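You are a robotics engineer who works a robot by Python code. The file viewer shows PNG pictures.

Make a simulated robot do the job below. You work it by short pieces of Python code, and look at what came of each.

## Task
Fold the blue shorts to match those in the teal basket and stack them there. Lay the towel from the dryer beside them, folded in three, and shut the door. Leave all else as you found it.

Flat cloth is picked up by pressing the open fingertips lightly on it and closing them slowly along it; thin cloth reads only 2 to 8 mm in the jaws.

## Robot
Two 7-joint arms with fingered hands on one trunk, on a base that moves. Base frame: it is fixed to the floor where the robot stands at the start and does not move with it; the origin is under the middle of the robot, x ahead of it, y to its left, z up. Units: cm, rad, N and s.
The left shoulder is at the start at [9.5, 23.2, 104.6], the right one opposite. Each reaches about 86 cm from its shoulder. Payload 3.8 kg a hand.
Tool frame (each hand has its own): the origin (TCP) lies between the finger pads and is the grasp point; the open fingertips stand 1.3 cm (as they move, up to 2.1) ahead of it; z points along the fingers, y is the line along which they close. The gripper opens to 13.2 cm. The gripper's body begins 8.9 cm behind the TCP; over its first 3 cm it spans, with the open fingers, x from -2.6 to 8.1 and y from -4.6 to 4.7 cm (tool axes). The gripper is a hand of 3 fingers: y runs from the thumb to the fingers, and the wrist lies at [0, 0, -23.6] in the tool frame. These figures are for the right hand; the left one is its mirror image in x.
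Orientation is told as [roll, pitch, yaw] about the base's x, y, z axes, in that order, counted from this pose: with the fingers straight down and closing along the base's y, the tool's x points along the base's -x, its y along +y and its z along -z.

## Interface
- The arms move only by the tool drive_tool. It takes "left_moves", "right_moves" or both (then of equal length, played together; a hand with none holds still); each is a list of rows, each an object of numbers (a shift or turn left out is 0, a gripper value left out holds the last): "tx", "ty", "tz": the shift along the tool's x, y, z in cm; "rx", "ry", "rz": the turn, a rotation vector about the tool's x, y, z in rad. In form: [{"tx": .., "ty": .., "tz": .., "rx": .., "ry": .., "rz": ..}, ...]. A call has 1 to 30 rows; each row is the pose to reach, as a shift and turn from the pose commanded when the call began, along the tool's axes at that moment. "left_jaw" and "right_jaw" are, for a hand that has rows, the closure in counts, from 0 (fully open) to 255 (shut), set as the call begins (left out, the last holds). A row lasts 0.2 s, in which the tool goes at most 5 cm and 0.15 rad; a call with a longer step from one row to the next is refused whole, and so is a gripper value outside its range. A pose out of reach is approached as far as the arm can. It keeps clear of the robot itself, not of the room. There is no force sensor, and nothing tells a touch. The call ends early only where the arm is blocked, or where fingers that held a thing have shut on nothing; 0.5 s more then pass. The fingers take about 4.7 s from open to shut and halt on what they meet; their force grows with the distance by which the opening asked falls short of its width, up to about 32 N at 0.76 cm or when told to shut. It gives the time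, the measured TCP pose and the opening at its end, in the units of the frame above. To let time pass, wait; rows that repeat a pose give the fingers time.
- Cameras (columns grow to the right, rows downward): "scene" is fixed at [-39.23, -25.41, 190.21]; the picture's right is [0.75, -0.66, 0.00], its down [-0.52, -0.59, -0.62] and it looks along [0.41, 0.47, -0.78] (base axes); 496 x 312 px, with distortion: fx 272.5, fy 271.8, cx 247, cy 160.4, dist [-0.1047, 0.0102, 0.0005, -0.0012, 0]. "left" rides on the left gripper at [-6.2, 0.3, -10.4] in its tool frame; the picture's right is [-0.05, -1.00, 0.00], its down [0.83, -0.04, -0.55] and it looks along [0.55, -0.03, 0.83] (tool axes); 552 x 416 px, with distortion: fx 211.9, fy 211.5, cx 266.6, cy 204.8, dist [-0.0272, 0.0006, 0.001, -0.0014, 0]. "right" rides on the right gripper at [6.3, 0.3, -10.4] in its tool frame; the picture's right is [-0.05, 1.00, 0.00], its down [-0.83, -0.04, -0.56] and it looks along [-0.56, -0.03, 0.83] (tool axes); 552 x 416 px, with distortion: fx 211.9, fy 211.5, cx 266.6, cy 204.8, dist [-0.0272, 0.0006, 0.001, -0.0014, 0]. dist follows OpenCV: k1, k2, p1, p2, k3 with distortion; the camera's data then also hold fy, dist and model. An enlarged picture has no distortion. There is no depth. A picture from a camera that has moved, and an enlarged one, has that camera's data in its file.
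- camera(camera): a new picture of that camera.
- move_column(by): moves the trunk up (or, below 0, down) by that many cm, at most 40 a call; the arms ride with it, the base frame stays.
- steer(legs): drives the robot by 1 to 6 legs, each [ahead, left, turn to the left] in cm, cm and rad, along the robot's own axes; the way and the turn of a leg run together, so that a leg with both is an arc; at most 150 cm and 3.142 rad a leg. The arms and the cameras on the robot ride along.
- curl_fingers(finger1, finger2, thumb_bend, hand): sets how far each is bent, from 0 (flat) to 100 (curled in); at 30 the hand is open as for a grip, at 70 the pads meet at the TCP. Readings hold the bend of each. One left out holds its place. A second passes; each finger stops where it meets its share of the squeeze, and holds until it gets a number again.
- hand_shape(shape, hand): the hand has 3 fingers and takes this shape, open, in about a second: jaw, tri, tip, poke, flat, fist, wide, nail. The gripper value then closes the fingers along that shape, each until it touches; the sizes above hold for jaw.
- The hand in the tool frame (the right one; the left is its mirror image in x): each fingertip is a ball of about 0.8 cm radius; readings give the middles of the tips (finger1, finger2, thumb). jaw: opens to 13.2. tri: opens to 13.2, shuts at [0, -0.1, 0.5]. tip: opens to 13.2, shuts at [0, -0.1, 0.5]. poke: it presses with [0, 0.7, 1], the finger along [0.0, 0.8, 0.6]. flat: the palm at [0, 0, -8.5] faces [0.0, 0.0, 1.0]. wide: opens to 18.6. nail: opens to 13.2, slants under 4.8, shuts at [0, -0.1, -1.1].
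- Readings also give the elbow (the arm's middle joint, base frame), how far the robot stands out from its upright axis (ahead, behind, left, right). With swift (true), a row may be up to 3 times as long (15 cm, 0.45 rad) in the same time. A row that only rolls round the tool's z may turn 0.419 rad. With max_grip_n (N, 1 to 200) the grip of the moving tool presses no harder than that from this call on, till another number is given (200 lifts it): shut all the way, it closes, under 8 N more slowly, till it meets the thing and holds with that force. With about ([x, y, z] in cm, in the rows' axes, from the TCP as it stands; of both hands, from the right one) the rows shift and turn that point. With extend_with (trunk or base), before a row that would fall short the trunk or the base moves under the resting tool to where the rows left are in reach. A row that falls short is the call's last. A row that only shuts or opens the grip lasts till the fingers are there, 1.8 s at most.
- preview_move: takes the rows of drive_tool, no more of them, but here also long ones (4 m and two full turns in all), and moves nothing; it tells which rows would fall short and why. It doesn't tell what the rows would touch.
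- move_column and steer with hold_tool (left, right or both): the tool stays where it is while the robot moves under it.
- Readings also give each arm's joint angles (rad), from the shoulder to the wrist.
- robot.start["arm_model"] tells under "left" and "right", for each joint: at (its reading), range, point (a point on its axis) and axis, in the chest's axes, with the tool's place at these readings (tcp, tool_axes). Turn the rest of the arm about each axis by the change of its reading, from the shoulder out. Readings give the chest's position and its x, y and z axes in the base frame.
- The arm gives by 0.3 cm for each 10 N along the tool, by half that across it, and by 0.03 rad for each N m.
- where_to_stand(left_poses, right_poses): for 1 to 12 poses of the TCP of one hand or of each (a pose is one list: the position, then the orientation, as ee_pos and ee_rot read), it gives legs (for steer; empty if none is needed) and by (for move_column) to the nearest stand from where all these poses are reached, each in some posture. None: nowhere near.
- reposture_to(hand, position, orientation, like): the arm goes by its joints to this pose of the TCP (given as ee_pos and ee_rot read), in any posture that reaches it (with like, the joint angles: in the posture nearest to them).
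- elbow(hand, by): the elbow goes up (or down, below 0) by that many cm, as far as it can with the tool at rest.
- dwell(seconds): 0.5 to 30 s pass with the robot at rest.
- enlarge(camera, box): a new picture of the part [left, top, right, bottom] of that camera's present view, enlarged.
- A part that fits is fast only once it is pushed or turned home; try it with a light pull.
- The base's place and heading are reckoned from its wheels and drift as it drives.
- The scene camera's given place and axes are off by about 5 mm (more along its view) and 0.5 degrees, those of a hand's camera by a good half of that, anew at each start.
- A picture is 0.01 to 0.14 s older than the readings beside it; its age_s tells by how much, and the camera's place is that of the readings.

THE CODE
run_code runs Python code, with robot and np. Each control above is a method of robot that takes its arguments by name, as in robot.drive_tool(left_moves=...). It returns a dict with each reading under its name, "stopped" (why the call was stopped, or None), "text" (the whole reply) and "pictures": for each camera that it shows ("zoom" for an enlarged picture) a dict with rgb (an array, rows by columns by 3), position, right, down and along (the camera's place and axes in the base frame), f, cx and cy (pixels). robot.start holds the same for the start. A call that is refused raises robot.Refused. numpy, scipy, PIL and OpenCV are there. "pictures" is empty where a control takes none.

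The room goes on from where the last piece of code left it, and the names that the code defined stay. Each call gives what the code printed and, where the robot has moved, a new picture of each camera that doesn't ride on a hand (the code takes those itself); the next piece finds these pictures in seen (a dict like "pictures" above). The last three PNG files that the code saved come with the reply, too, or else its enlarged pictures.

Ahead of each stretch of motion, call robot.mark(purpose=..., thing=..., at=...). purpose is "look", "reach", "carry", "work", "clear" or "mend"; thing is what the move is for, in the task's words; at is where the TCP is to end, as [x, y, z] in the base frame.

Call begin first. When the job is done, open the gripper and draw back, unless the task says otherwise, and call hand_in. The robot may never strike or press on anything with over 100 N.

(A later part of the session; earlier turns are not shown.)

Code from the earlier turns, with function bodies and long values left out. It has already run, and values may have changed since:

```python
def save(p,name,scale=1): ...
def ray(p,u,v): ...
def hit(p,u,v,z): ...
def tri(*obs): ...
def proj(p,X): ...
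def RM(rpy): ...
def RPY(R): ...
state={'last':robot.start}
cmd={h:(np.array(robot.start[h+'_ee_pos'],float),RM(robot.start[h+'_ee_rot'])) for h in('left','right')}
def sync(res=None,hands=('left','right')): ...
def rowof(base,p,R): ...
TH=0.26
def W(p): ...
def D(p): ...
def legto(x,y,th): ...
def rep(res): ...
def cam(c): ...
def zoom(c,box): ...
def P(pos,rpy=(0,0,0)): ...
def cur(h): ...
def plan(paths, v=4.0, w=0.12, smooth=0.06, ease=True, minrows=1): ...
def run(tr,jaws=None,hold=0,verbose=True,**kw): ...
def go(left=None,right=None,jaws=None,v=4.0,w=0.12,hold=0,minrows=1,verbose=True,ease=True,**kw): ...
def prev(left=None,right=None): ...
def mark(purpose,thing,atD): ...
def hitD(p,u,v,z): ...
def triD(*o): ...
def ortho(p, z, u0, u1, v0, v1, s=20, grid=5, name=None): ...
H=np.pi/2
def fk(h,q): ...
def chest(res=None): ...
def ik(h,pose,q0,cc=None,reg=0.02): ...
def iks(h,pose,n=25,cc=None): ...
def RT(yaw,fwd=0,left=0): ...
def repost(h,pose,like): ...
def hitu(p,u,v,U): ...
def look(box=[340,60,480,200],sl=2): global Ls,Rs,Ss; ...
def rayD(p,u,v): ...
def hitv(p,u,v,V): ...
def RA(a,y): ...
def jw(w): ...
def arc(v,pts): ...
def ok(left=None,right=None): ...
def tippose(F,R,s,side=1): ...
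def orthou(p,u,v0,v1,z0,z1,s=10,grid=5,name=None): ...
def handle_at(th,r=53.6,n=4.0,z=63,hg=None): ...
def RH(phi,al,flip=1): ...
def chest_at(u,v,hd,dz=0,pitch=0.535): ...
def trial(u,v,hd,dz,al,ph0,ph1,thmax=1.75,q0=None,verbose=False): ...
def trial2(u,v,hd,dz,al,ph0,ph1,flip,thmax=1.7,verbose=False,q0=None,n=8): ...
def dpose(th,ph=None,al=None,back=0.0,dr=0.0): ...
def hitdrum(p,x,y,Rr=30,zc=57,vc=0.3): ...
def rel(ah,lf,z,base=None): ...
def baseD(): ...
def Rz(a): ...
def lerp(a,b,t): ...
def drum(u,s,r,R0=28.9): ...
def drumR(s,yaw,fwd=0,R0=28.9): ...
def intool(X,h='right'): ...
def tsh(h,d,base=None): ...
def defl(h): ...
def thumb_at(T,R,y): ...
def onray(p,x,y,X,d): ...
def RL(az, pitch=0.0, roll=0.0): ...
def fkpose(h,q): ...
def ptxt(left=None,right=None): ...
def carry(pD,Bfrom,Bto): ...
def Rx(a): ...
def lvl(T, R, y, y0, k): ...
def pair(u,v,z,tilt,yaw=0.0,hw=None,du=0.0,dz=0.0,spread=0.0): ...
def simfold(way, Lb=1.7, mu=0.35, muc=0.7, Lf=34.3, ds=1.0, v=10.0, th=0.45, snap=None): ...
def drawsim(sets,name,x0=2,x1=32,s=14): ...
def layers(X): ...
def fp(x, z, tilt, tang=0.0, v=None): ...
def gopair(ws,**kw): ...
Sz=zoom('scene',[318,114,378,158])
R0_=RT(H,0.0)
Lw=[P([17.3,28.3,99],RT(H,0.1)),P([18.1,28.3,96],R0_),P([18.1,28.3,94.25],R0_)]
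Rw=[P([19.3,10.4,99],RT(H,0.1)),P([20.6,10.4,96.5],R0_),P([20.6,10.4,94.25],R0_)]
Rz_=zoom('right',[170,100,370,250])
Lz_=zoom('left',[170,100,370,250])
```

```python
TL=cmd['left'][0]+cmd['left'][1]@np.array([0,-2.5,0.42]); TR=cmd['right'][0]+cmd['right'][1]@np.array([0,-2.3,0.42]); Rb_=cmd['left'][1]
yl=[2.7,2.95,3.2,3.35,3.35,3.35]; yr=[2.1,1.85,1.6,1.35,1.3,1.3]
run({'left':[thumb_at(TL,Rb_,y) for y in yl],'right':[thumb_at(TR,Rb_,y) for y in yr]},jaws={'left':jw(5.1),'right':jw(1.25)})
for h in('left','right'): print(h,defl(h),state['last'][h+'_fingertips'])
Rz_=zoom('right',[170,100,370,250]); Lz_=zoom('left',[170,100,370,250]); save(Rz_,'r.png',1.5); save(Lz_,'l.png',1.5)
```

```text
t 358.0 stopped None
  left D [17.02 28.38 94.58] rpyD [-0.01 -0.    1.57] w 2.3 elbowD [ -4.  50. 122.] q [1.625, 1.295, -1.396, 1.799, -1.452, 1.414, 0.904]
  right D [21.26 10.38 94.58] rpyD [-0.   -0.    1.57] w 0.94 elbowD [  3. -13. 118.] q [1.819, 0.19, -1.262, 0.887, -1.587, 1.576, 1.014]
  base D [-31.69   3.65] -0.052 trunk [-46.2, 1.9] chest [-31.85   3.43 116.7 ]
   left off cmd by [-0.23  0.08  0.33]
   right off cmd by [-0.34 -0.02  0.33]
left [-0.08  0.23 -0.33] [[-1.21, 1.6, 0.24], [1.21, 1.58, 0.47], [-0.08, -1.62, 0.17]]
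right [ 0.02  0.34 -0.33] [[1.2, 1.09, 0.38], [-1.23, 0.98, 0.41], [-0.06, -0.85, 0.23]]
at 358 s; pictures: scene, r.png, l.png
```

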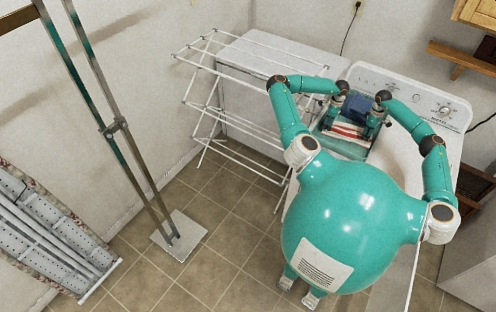

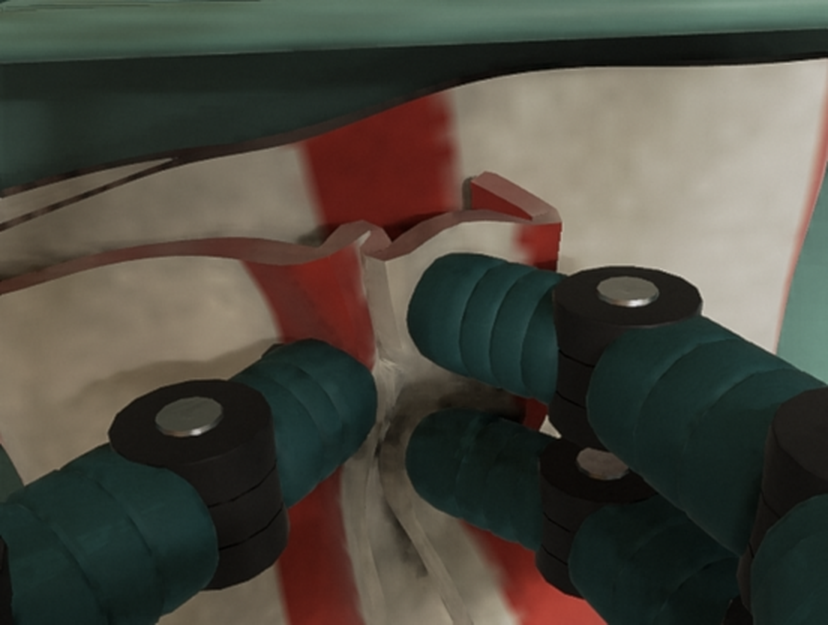

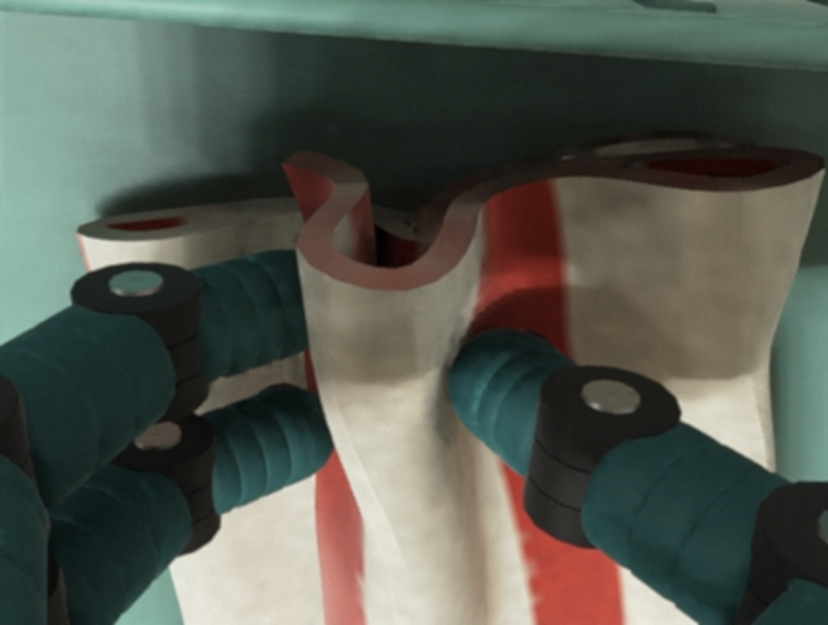

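```python
mark('mend','towel',[18,19,102])
pl,Rl=cur('left'); pr,Rr_=cur('right')
zs=[0.35,0.5,0.55,0.6,0.6,0.7,1.5,3.5,6,7.5]; dr=[0.1,0.35,0.6,0.85,1.1,1.2,1.2,1.2,1.2,1.2]; dl=[0,-0.2,-0.4,-0.5,-0.5,-0.5,-0.5,-0.5,-0.5,-0.5]
run({'left':[P(pl+[-a,0,z],Rl) for a,z in zip(dl,zs)],'right':[P(pr+[-a,0,z],Rr_) for a,z in zip(dr,zs)]},jaws={'right':jw(3.6)})
for h in('left','right'): print(h,defl(h),state['last'][h+'_fingertips'])
Rz_=zoom('right',[170,90,370,250]); Lz_=zoom('left',[170,90,370,250]); save(Rz_,'r.png',2); save(Lz_,'l.png',2)
Sz=zoom('scene',[318,114,378,158]); save(Sz,'s.png',2)
```

```text
t 360.8 stopped None
  left D [ 17.53  28.36 102.11] rpyD [-0.   -0.    1.57] w 5.17 elbowD [ -4.  49. 125.] q [1.737, 1.312, -1.326, 1.751, -1.356, 1.567, 0.874]
  right D [ 20.05  10.42 101.94] rpyD [ 0.   -0.    1.57] w 3.55 elbowD [  3. -14. 122.] q [1.923, 0.244, -1.206, 0.944, -1.52, 1.682, 1.058]
  base D [-31.69   3.64] -0.052 trunk [-46.2, 1.9] chest [-31.82   3.43 116.7 ]
   left off cmd by [-0.22  0.06  0.36]
   right off cmd by [-0.35  0.02  0.19]
left [-0.06  0.22 -0.36] [[-1.18, 3.35, 0.58], [1.27, 3.42, 0.5], [-0.01, -3.41, 0.4]]
right [-0.02  0.35 -0.19] [[1.16, 2.6, 0.49], [-1.19, 2.49, 0.43], [0.01, -2.74, 0.36]]
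at 361 s; pictures: scene, r.png, l.png, s.png
```

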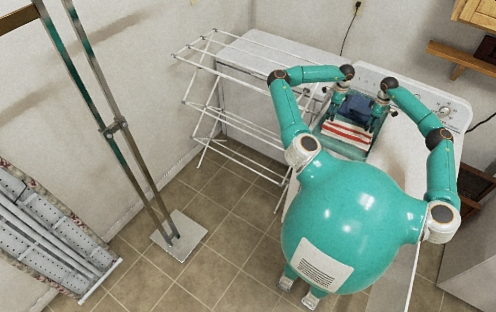

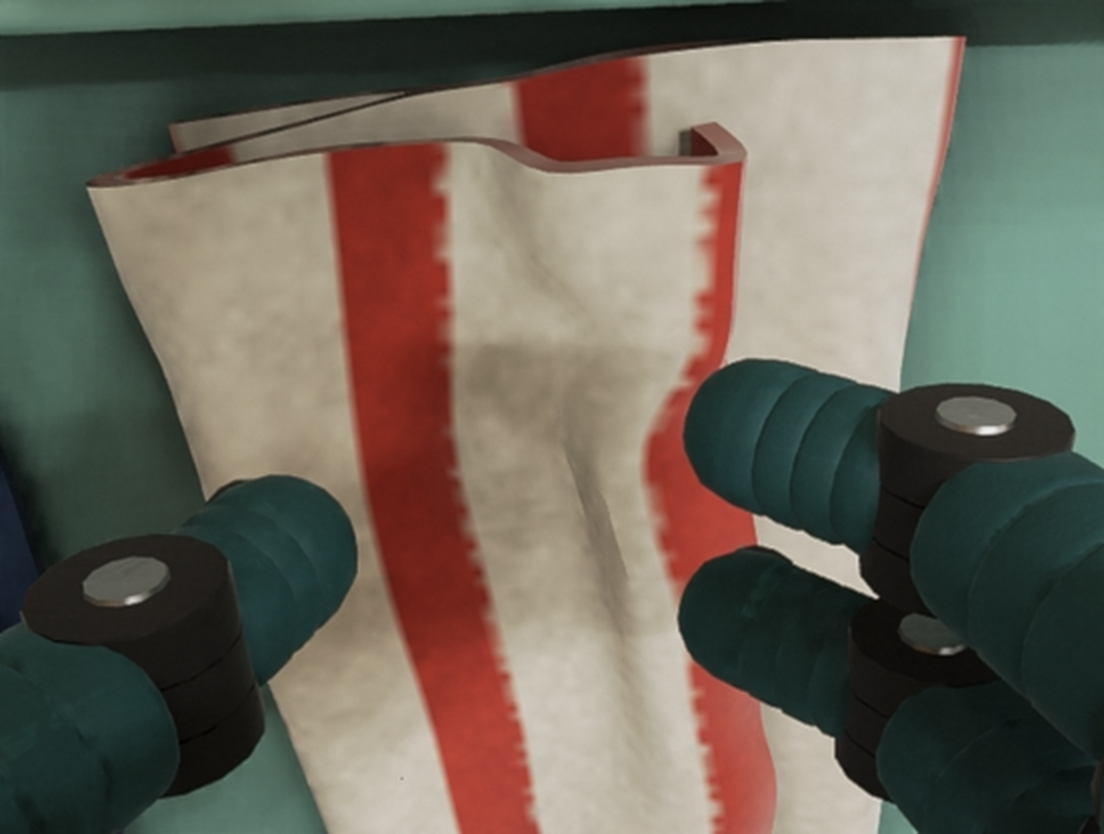

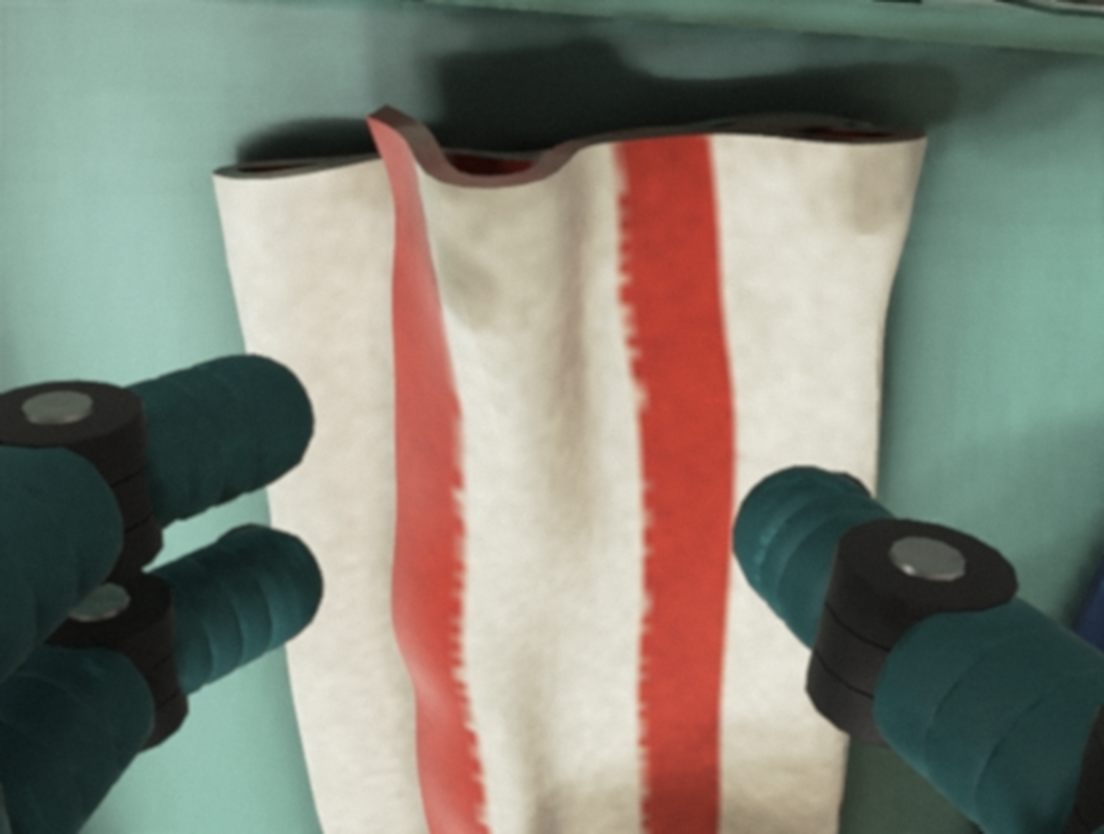

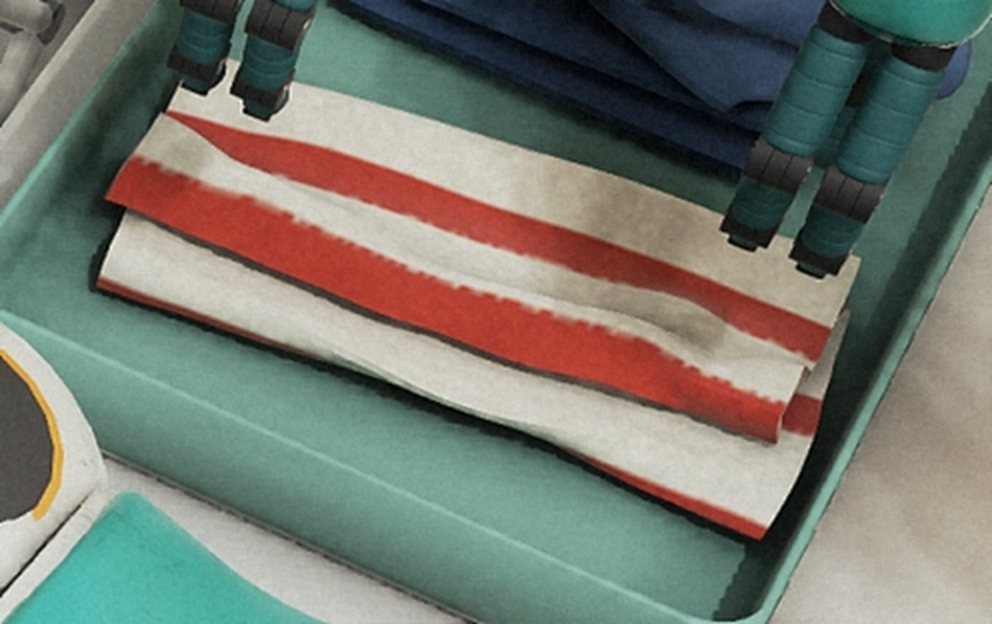

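```python
Rf=cam('right'); Lf=cam('left')
pr_=proj(Rf,np.array([W([39,17,96])]))[0]; pl_=proj(Lf,np.array([W([39,19,96])]))[0]; print(pr_,pl_)
Rz2=zoom('right',[max(0,pr_[0]-80),pr_[1]-90,pr_[0]+90,pr_[1]+70]); Lz2=zoom('left',[pl_[0]-80,pl_[1]-90,min(552,pl_[0]+90),pl_[1]+70]); Sz2=zoom('scene',[333,84,385,130])
save(Rz2,'r.png',2); save(Lz2,'l.png',2); save(Sz2,'s.png',2)
```

```text
[ 84.97 228.48] [454.56 247.29]
at 361 s; pictures: r.png, l.png, s.png
```

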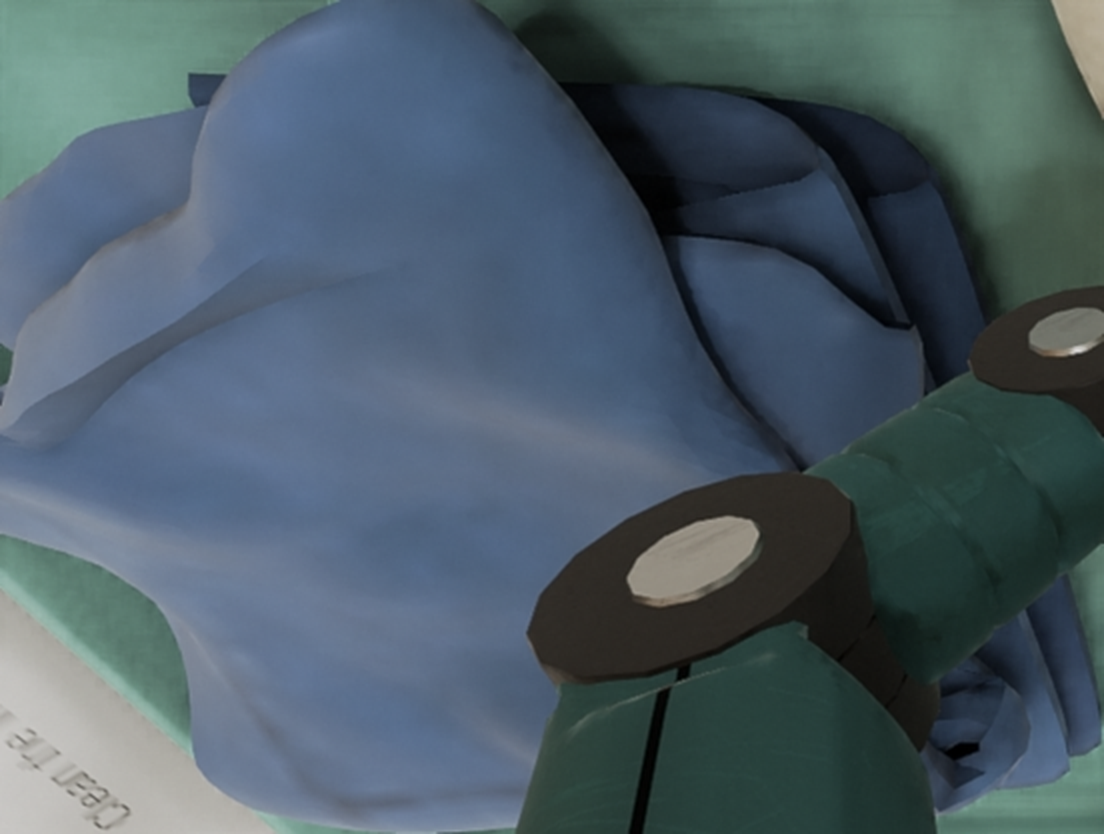

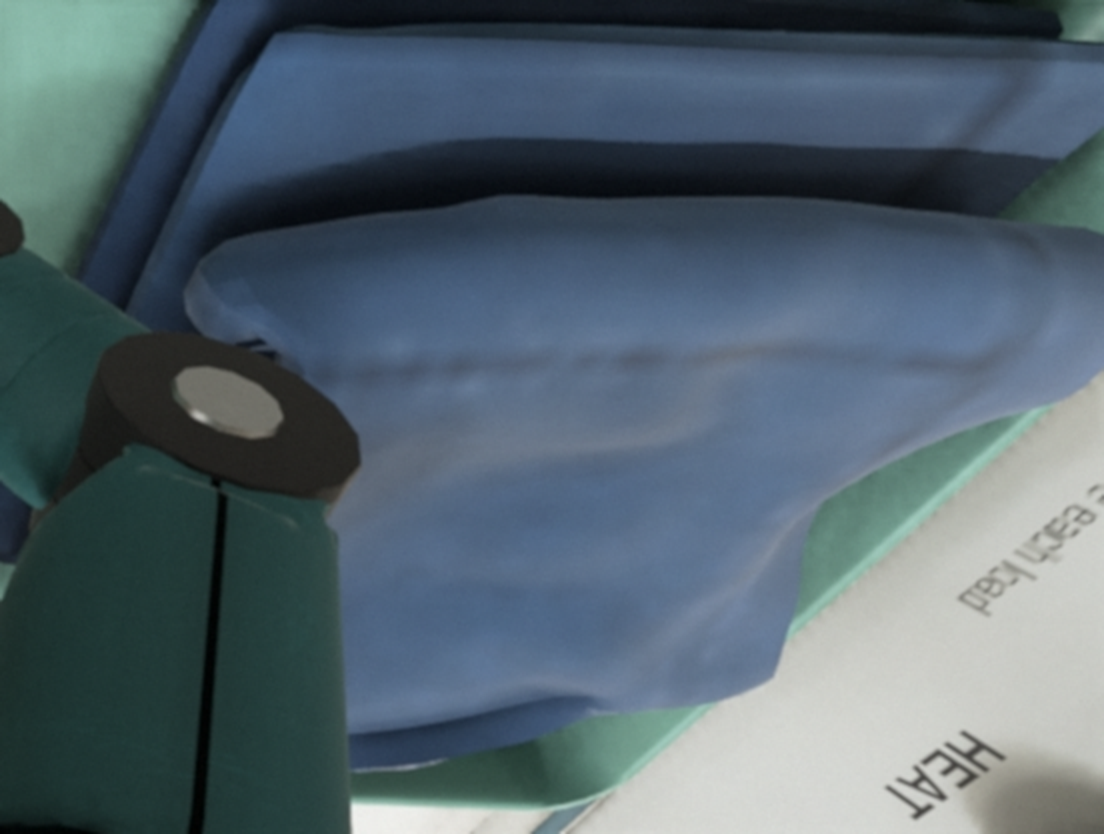

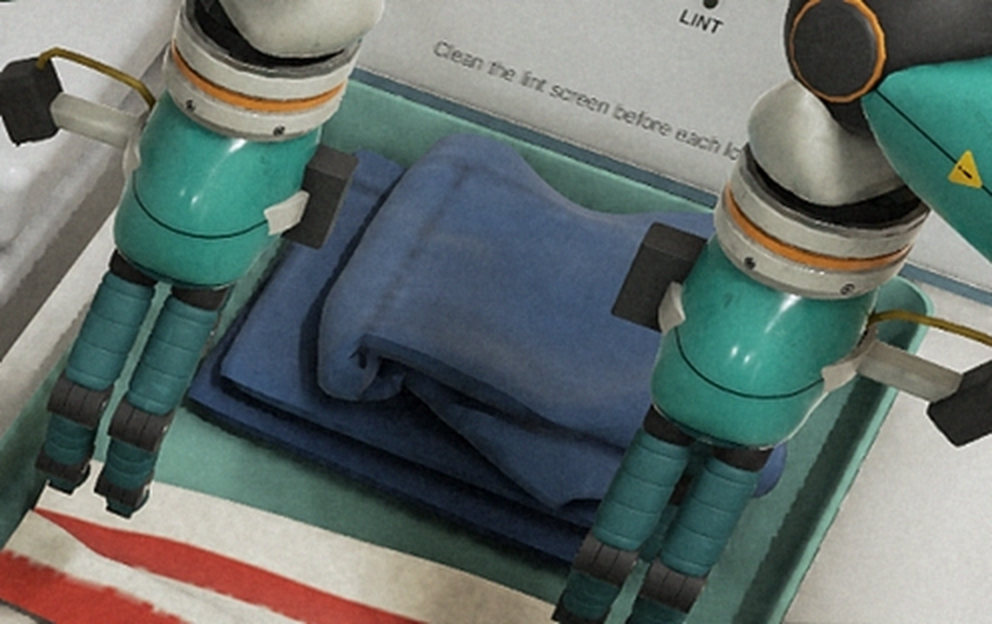

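```python
for k,p,px,z in [('R fold',Rz_,(742,160),93.6),('R',Rz_,(735,330),93.6),('R',Rz_,(757,530),93.4),('R',Rz_,(775,780),93.4),('L',Lz_,(370,118),93.3),('L',Lz_,(393,300),93.4),('L',Lz_,(393,600),93.4),('c1L',Lz_,(214,174),93.2),('c1R',Rz_,(965,38),93.2)]:
    print(k,hitD(p,px[0]/2,px[1]/2,z).round(1))
TT=0.25; Rt=RT(H,TT)
def fing(h,u,v,zb):
    y={'left':3.38,'right':2.55}[h]; off={'left':np.array([0.22,0,-0.34]),'right':np.array([0.35,0,-0.2])}[h]
    tip=np.array([u,v,zb+0.8]); return P(tip-Rt@np.array([0,y,0.5])+off,Rt)
Lw=[fing('left',15.0,28.6,96.5),fing('left',15.4,28.6,94.7),fing('left',16.5,28.6,93.7),fing('left',16.7,28.6,93.7)]
Rw=[fing('right',17.2,10.0,96.5),fing('right',17.4,10.0,94.4),fing('right',18.0,10.0,93.7),fing('right',20.0,10.0,93.7)]
if ok(left=Lw,right=Rw):
    mark('work','towel',[17,10,95.5])
    go(left=Lw,right=Rw,v=0.9,w=0.06)
Rz_=zoom('right',[170,90,370,250]); Lz_=zoom('left',[170,90,370,250]); save(Rz_,'r.png',1.5); save(Lz_,'l.png',1.5)
```

```text
R fold [16.4  8.1 93.6]
R [16.3 11.  93.6]
R [15.6 15.3 93.4]
R [14.8 22.2 93.4]
L [14.7 31.1 93.3]
L [15.  28.1 93.4]
L [14.9 21.7 93.4]
c1L [12.  30.  93.2]
c1R [12.9  6.6 93.2]
t 363.7 stopped None
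  left D [19.88 28.65 95.8 ] rpyD [-0.25 -0.    1.57] w 5.17 elbowD [ -5.  51. 123.] q [1.627, 1.365, -1.393, 1.93, -1.663, 1.272, 1.016]
  right D [22.39  9.99 95.64] rpyD [-0.24  0.    1.57] w 3.55 elbowD [  4. -17. 119.] q [1.829, 0.309, -1.321, 1.201, -1.754, 1.464, 1.236]
  base D [-31.69   3.64] -0.052 trunk [-46.2, 1.9] chest [-31.78   3.44 116.66]
   left off cmd by [-0.19  0.05  0.32]
   right off cmd by [-0.31 -0.01  0.22]
at 364 s; pictures: scene, r.png, l.png
```

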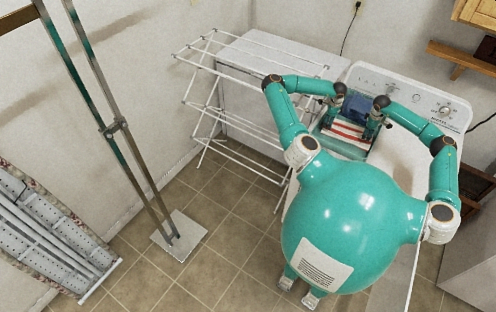

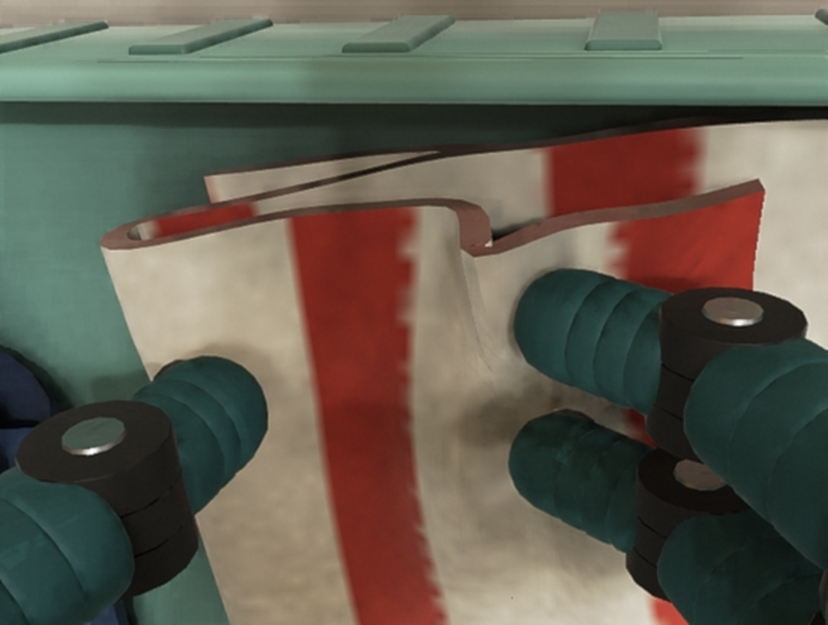

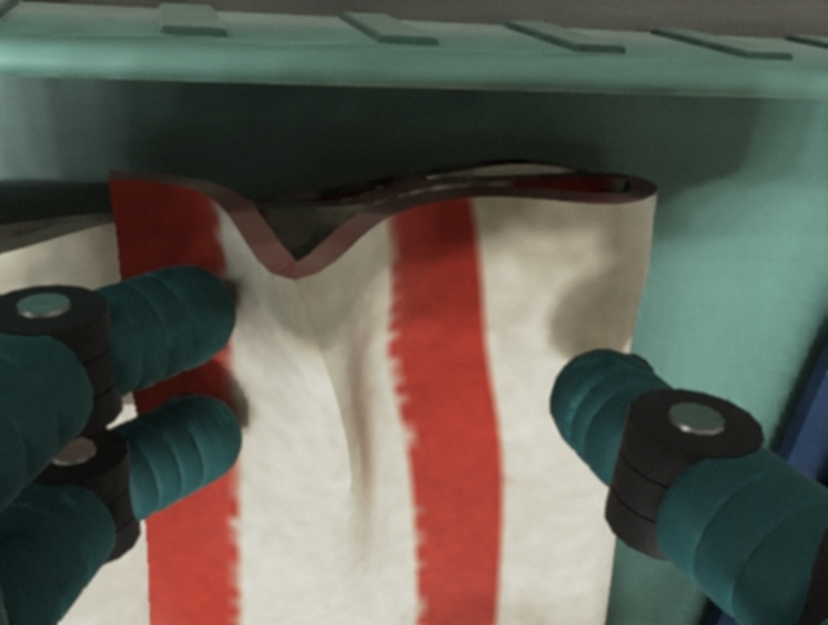

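```python
Lw=[fing('left',14.4,28.6,93.72),fing('left',14.3,28.6,95),fing('left',14.0,28.6,99)]
Rw=[fing('right',16.6,9.7,93.72),fing('right',16.5,9.7,95),fing('right',16,9.7,99)]
go(left=Lw,right=Rw,v=0.8,w=0.06)
Rz_=zoom('right',[150,80,390,270]); Lz_=zoom('left',[160,80,400,270]); save(Rz_,'r.png',1.5); save(Lz_,'l.png',1.5)
Sz=zoom('scene',[318,114,378,158]); save(Sz,'s.png',2)
```

```text
t 366.8 stopped None
  left D [ 17.23  28.66 101.11] rpyD [-0.26 -0.    1.58] w 5.17 elbowD [ -7.  52. 125.] q [1.696, 1.445, -1.321, 2.023, -1.573, 1.375, 1.031]
  right D [ 18.4    9.76 100.94] rpyD [-0.24  0.    1.57] w 3.55 elbowD [  4. -19. 122.] q [1.895, 0.389, -1.265, 1.395, -1.695, 1.562, 1.356]
  base D [-31.69   3.64] -0.052 trunk [-46.2, 1.9] chest [-31.77   3.44 116.66]
   left off cmd by [-0.14  0.06  0.33]
   right off cmd by [-0.3   0.06  0.22]
at 367 s; pictures: scene, r.png, l.png, s.png
```

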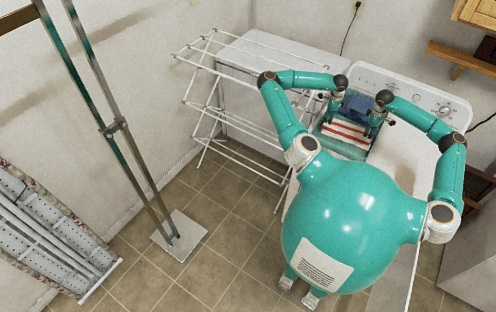

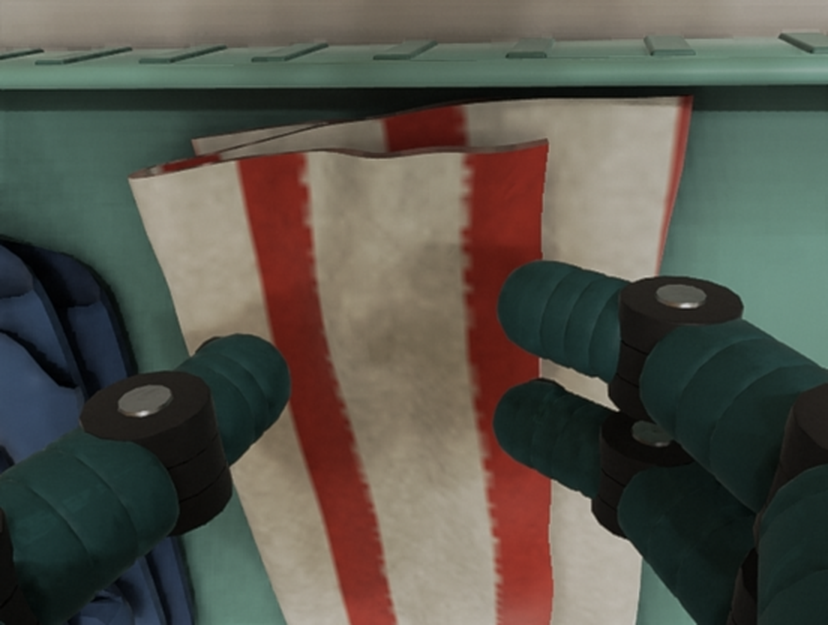

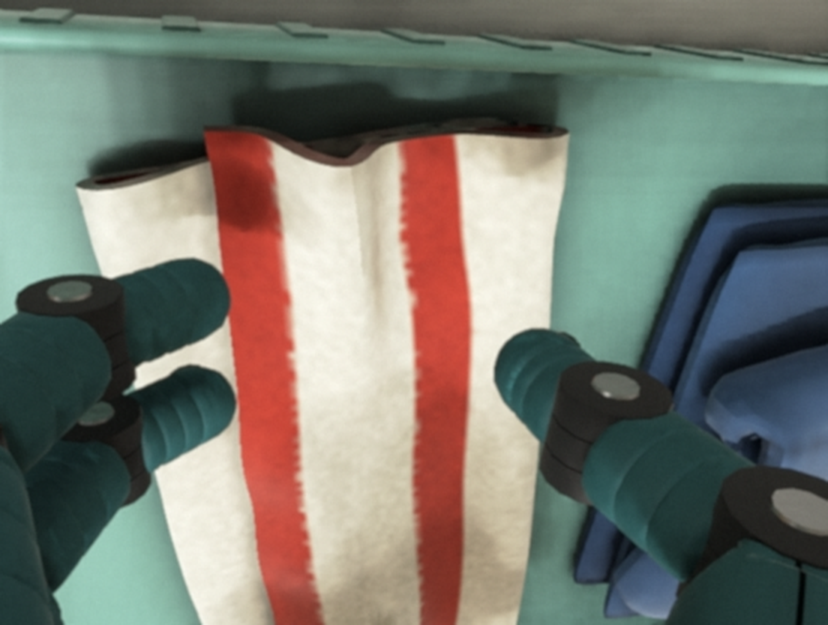

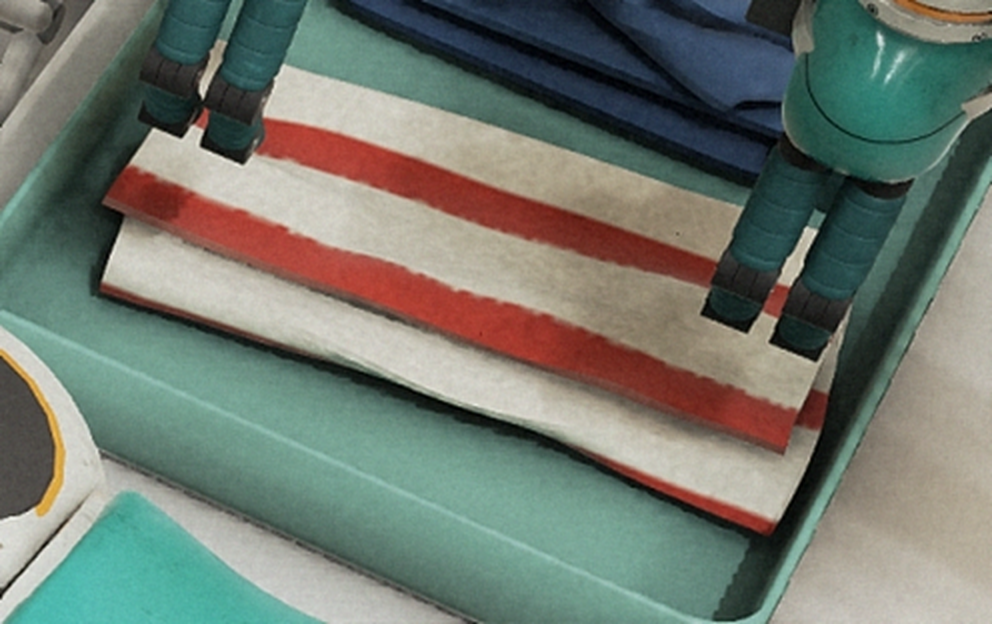

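```python
Lw=[fing('left',16.3,28.0,95),fing('left',16.4,28.0,93.5),fing('left',14.2,27.8,93.52),fing('left',14.1,27.8,95),fing('left',14.0,27.8,99)]
Rw=[fing('right',17.6,10.2,95),fing('right',17.7,10.2,93.48),fing('right',15.1,9.8,93.52),fing('right',15.0,9.8,95),fing('right',15,9.8,99)]
go(left=Lw,right=Rw,v=1.0,w=0.06)
Rz_=zoom('right',[150,80,390,270]); Lz_=zoom('left',[160,80,400,270]); save(Rz_,'r.png',1.5); save(Lz_,'l.png',1.5)
Sz=zoom('scene',[318,114,378,158]); save(Sz,'s.png',2)
```

```text
t 370.3 stopped None
  left D [ 17.18  27.88 101.07] rpyD [-0.26 -0.    1.58] w 5.17 elbowD [ -7.  52. 125.] q [1.707, 1.428, -1.323, 2.026, -1.576, 1.381, 1.056]
  right D [ 17.38   9.81 100.96] rpyD [-0.24  0.    1.57] w 3.55 elbowD [  4. -19. 122.] q [1.897, 0.396, -1.262, 1.438, -1.693, 1.571, 1.391]
  base D [-31.69   3.64] -0.052 trunk [-46.2, 1.9] chest [-31.75   3.44 116.62]
   left off cmd by [-0.19  0.08  0.29]
   right off cmd by [-0.32  0.01  0.24]
at 370 s; pictures: scene, r.png, l.png, s.png
```

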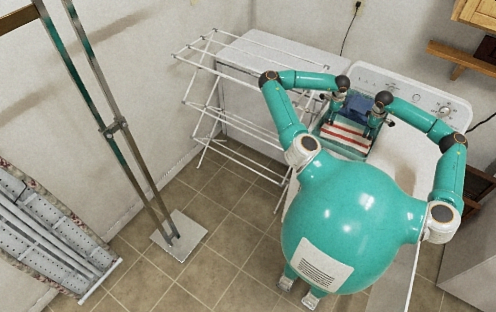

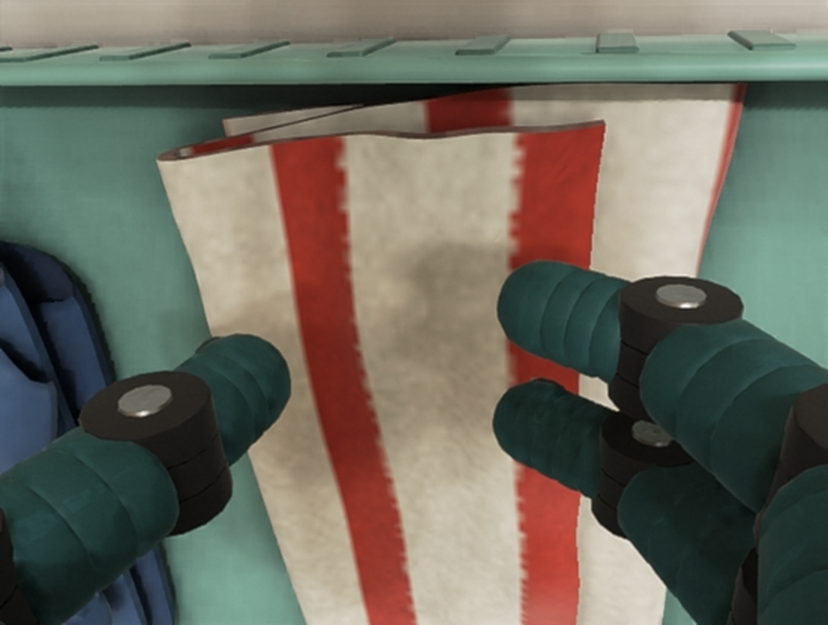

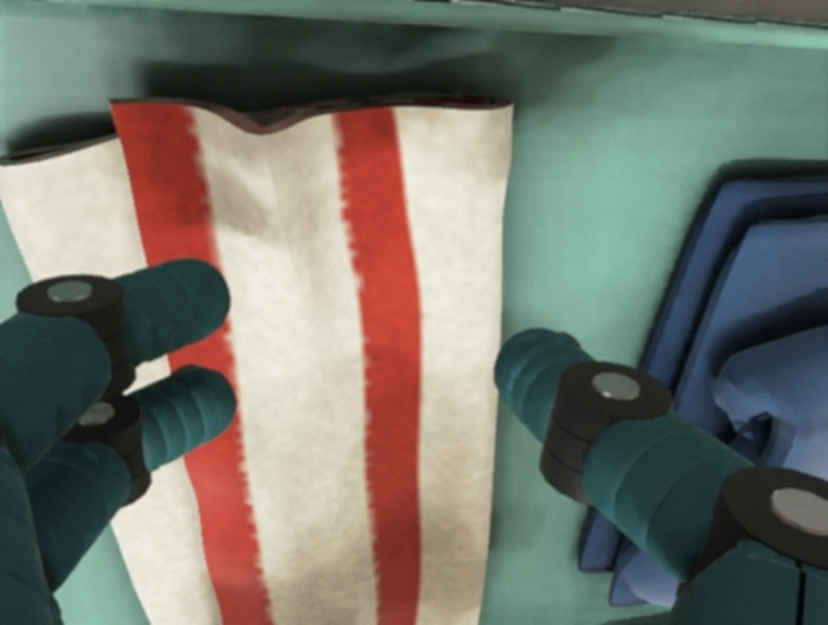

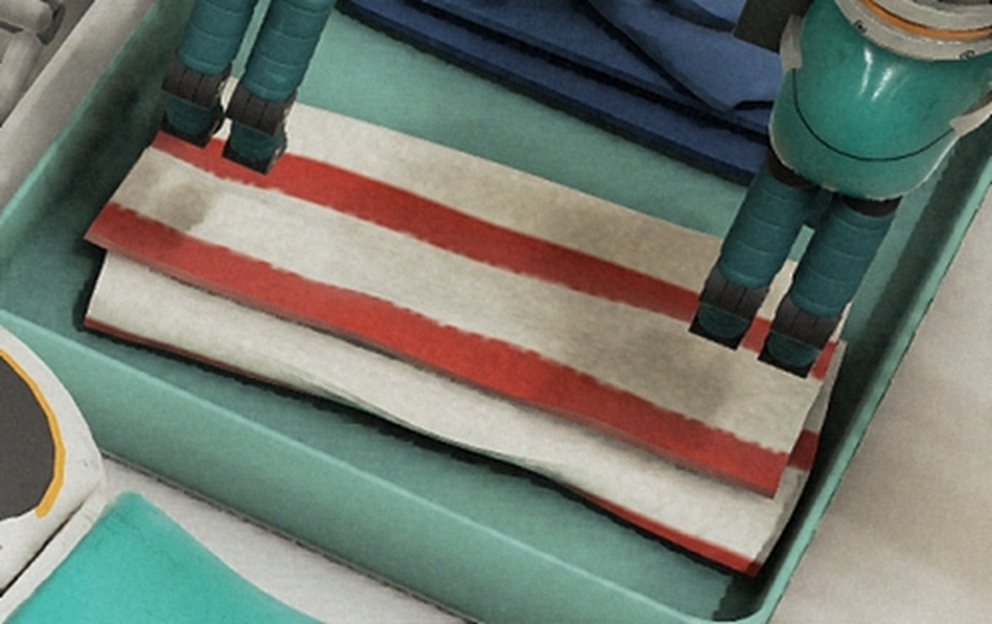

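```python
Rf=cam('right'); pr_=proj(Rf,np.array([W([36,12,96])]))[0]; print(pr_)
Rz3=zoom('right',[max(0,pr_[0]-75),pr_[1]-70,pr_[0]+85,pr_[1]+60]); Sz3=zoom('scene',[348,96,388,128])
save(Rz3,'r.png',2); save(Sz3,'s.png',2)
```

```text
[105.3  174.86]
at 370 s; pictures: r.png, s.png
```

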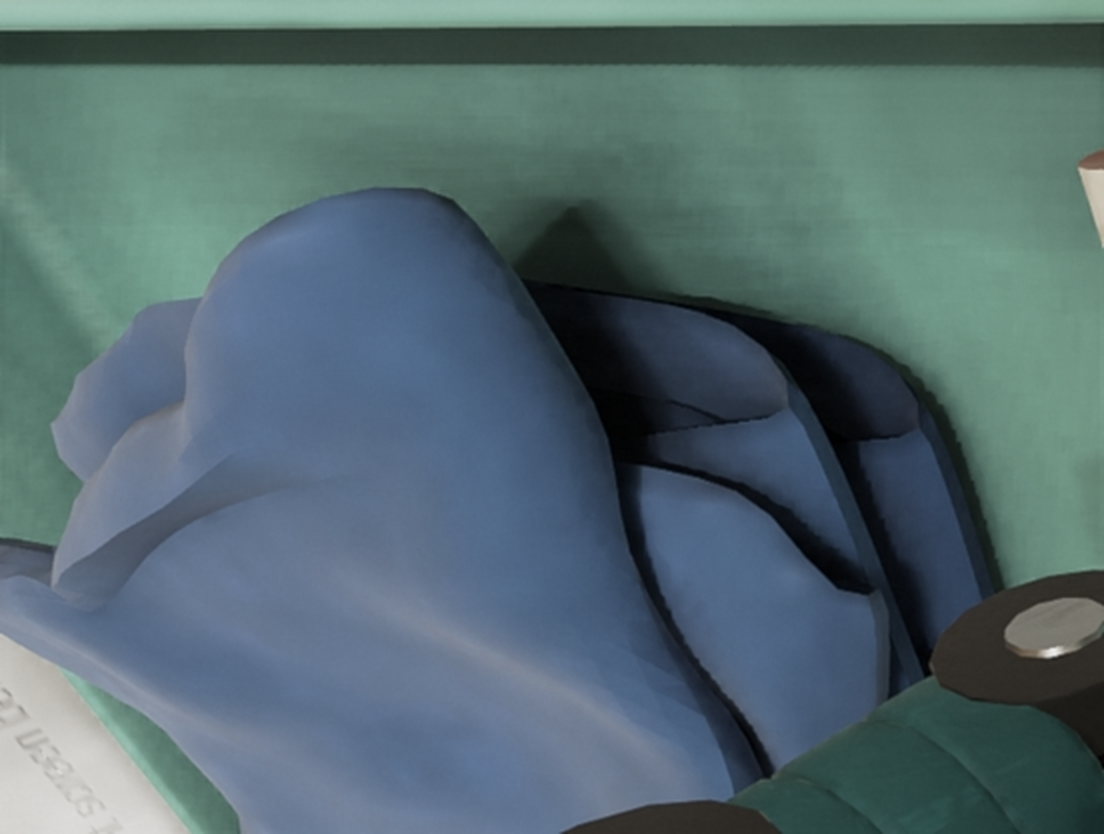

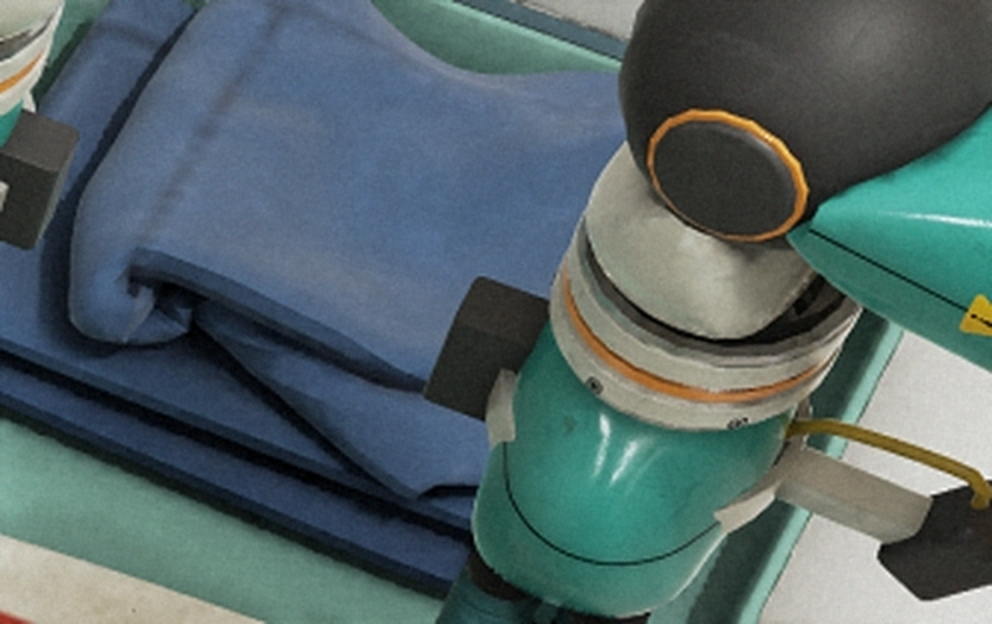

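```python
Rs_=RT(H,0.45)
def fing2(u,v,zb): return P(np.array([u,v,zb+0.8])-Rs_@np.array([0,3.38,0.5])+[0.22,0,-0.3],Rs_)
Lw=[fing2(27,20,101.5),fing2(36.5,12.8,99)]; Rw=[P([15,-6,105],RT(H,0.25)),P([13,-17,107],RT(H-0.2,0.25))]
L2=[fing2(36.6,12.6,96.2),fing2(34.2,14.8,96.3),fing2(33.8,15.2,98.5),fing2(28,15,103)]
if ok(left=Lw+L2,right=Rw+[Rw[-1]]*4):
    mark('work','blue shorts',[37,14.8,99])
    go(left=Lw,right=Rw,v=3.5,verbose=False)
    go(left=L2,v=1.3)
Lf=cam('left'); ortho(Lf,96.5,24,52,4,34,s=28,name='o1.png'); Sz2=zoom('scene',[333,84,385,130]); save(Sz2,'s.png',2)
```

```text
left off cmd by [-0.23  0.01  0.37]
   right off cmd by [-0.38  0.    0.28]
t 375.9 stopped None
  left D [ 30.82  15.02 105.77] rpyD [-0.46 -0.    1.57] w 5.17 elbowD [  3.  39. 125.] q [1.854, 0.946, -1.344, 1.529, -1.749, 1.375, 1.068]
  right D [ 12.65 -16.98 107.26] rpyD [-0.24 -0.05  1.38] w 3.55 elbowD [ -7. -43. 125.] q [1.742, 1.229, -1.093, 2.037, -1.499, 1.609, 1.365]
  base D [-31.69   3.65] -0.052 trunk [-46.2, 1.9] chest [-31.8    3.44 116.69]
   left off cmd by [-0.23  0.02  0.35]
at 376 s; pictures: scene, o1.png, s.png
```

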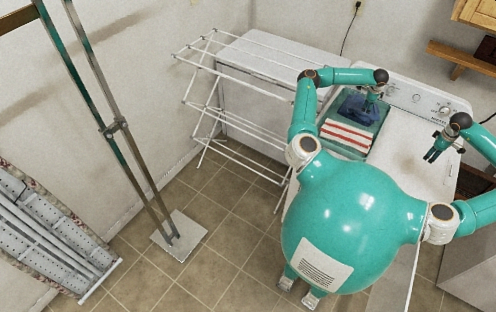

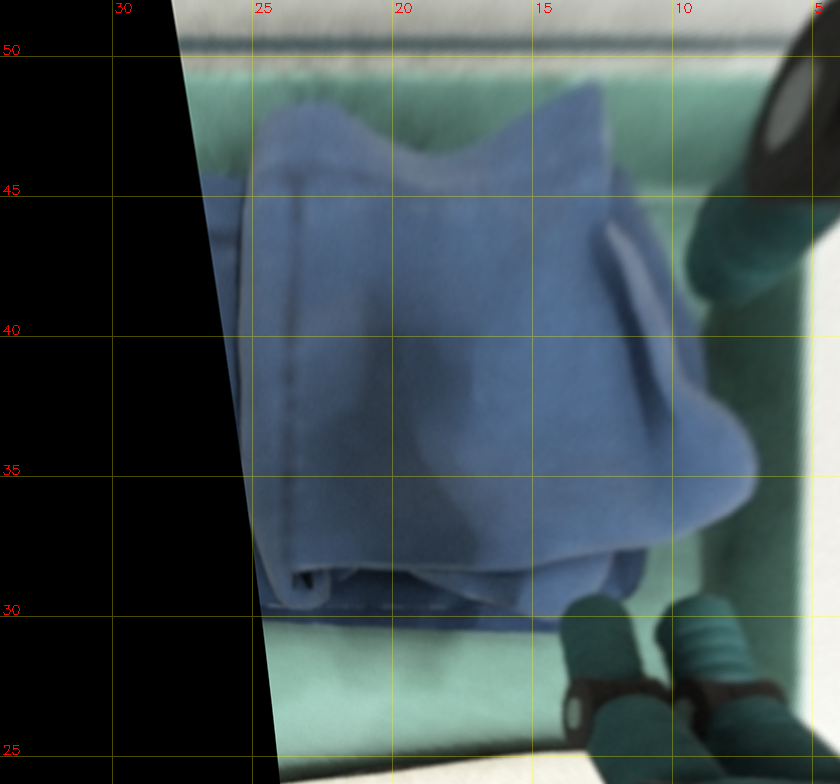

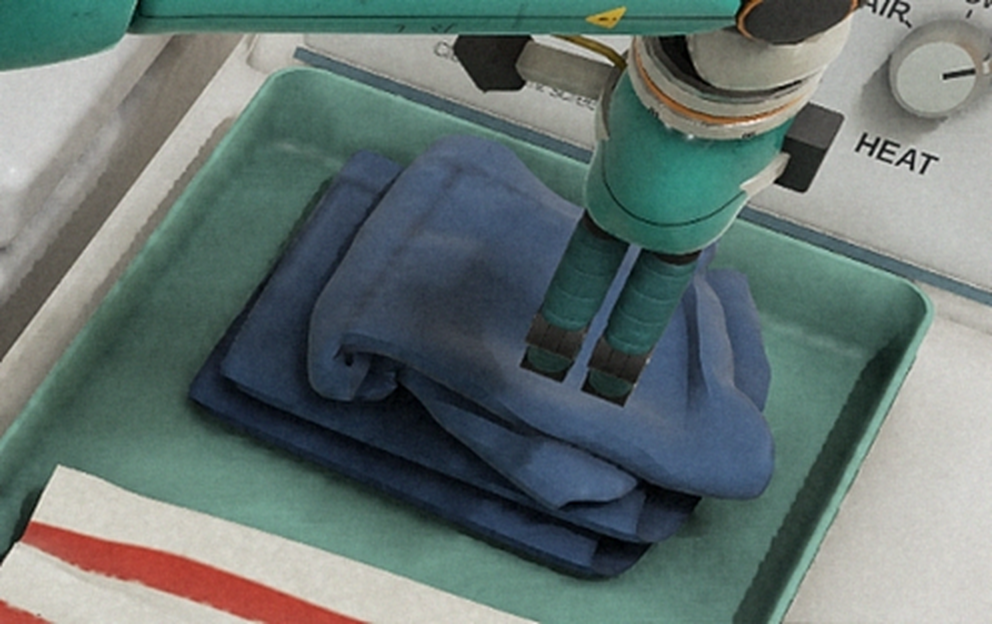

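```python
import inspect
print(baseD())
p=robot.camera(camera='scene')
print(p['text'][:3000])
from PIL import Image
Image.fromarray(p['pictures']['scene']['rgb']).resize((1488,936),Image.LANCZOS).save('scene_now.png')
```

```text
(np.float64(-31.686979859666994), np.float64(3.648740518734965), -0.05200000000000002)
taken
at 376 s; pictures: scene_now.png
```

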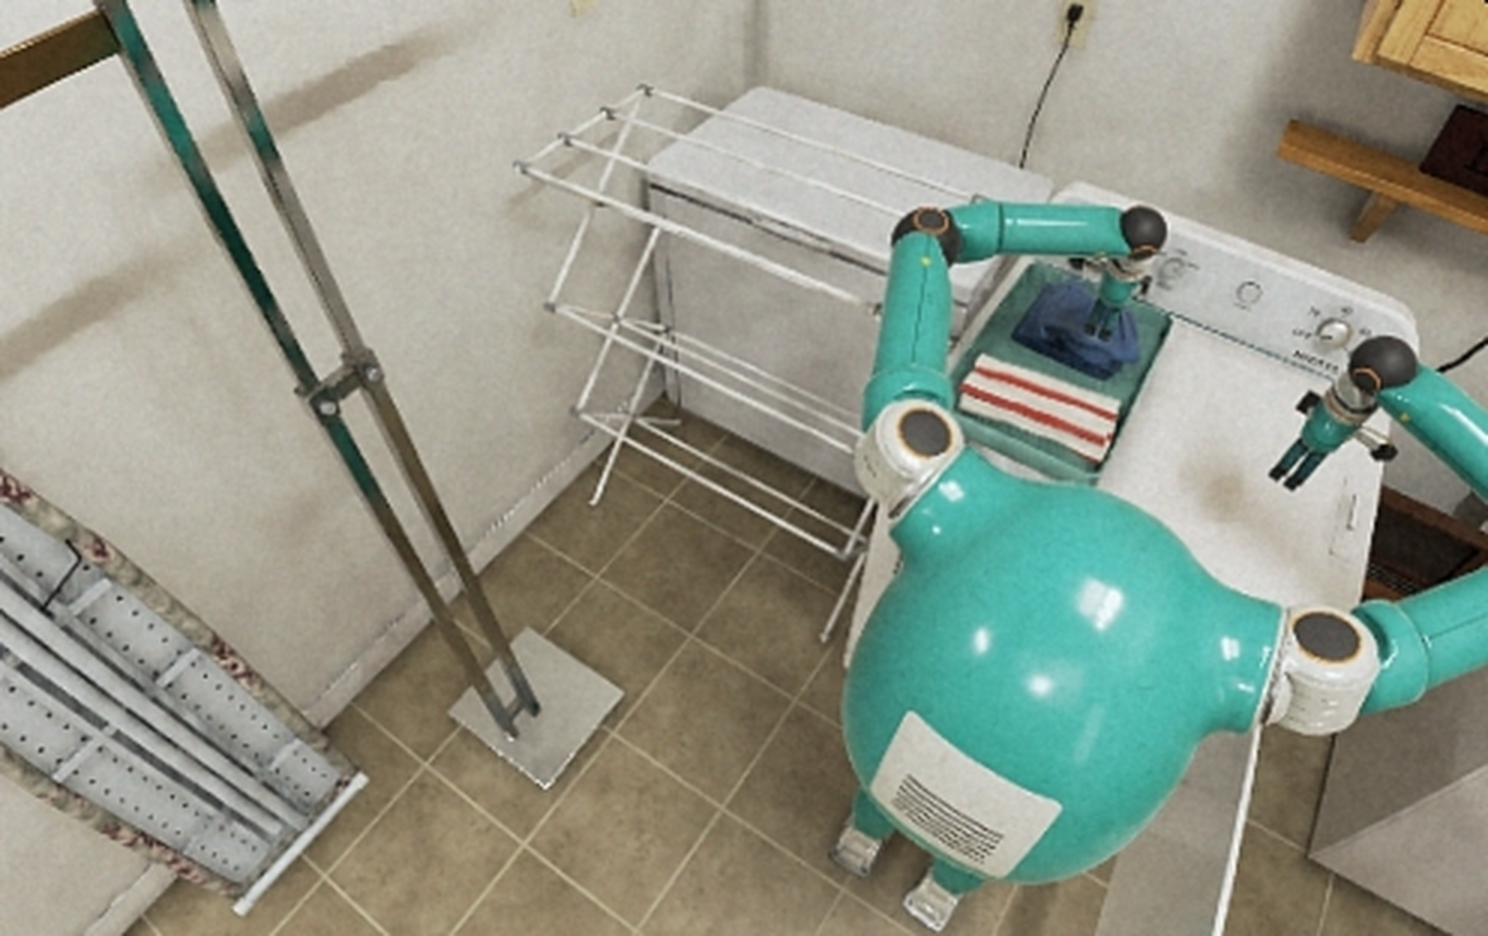

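```python
B0=baseD(); BS=(-63.15,31.05,-0.657)
pl=rel(46,21,119,B0); print(pl, carry(pl,B0,BS))
L=P(pl,RT(H-0.15,0.35))
q,e,m,el=ik('left',L,state['last']['left_joint angles']); print(q.round(2),e,m,el, carry(el,B0,BS))
print(carry(cur('right')[0],B0,BS))
print(ok(left=L))
b=W([BS[0],BS[1],0]); print(legto(b[0],b[1],TH+BS[2]))
```

```text
[np.float64(15.342350091532039), np.float64(22.229432764753522), 119] [-13.9   19.58 119.  ]
[ 2.25  1.35 -1.44  1.92 -1.3   1.57  0.95] 0.00023315282127729357 0.4329116132576507 [ -7.51  47.47 134.86] [-18.35  53.34 134.86]
[-38.14 -11.35 107.  ]
True
[-39.619704230102876, 15.003741059411155, -0.605]
at 376 s; pictures: scene
```

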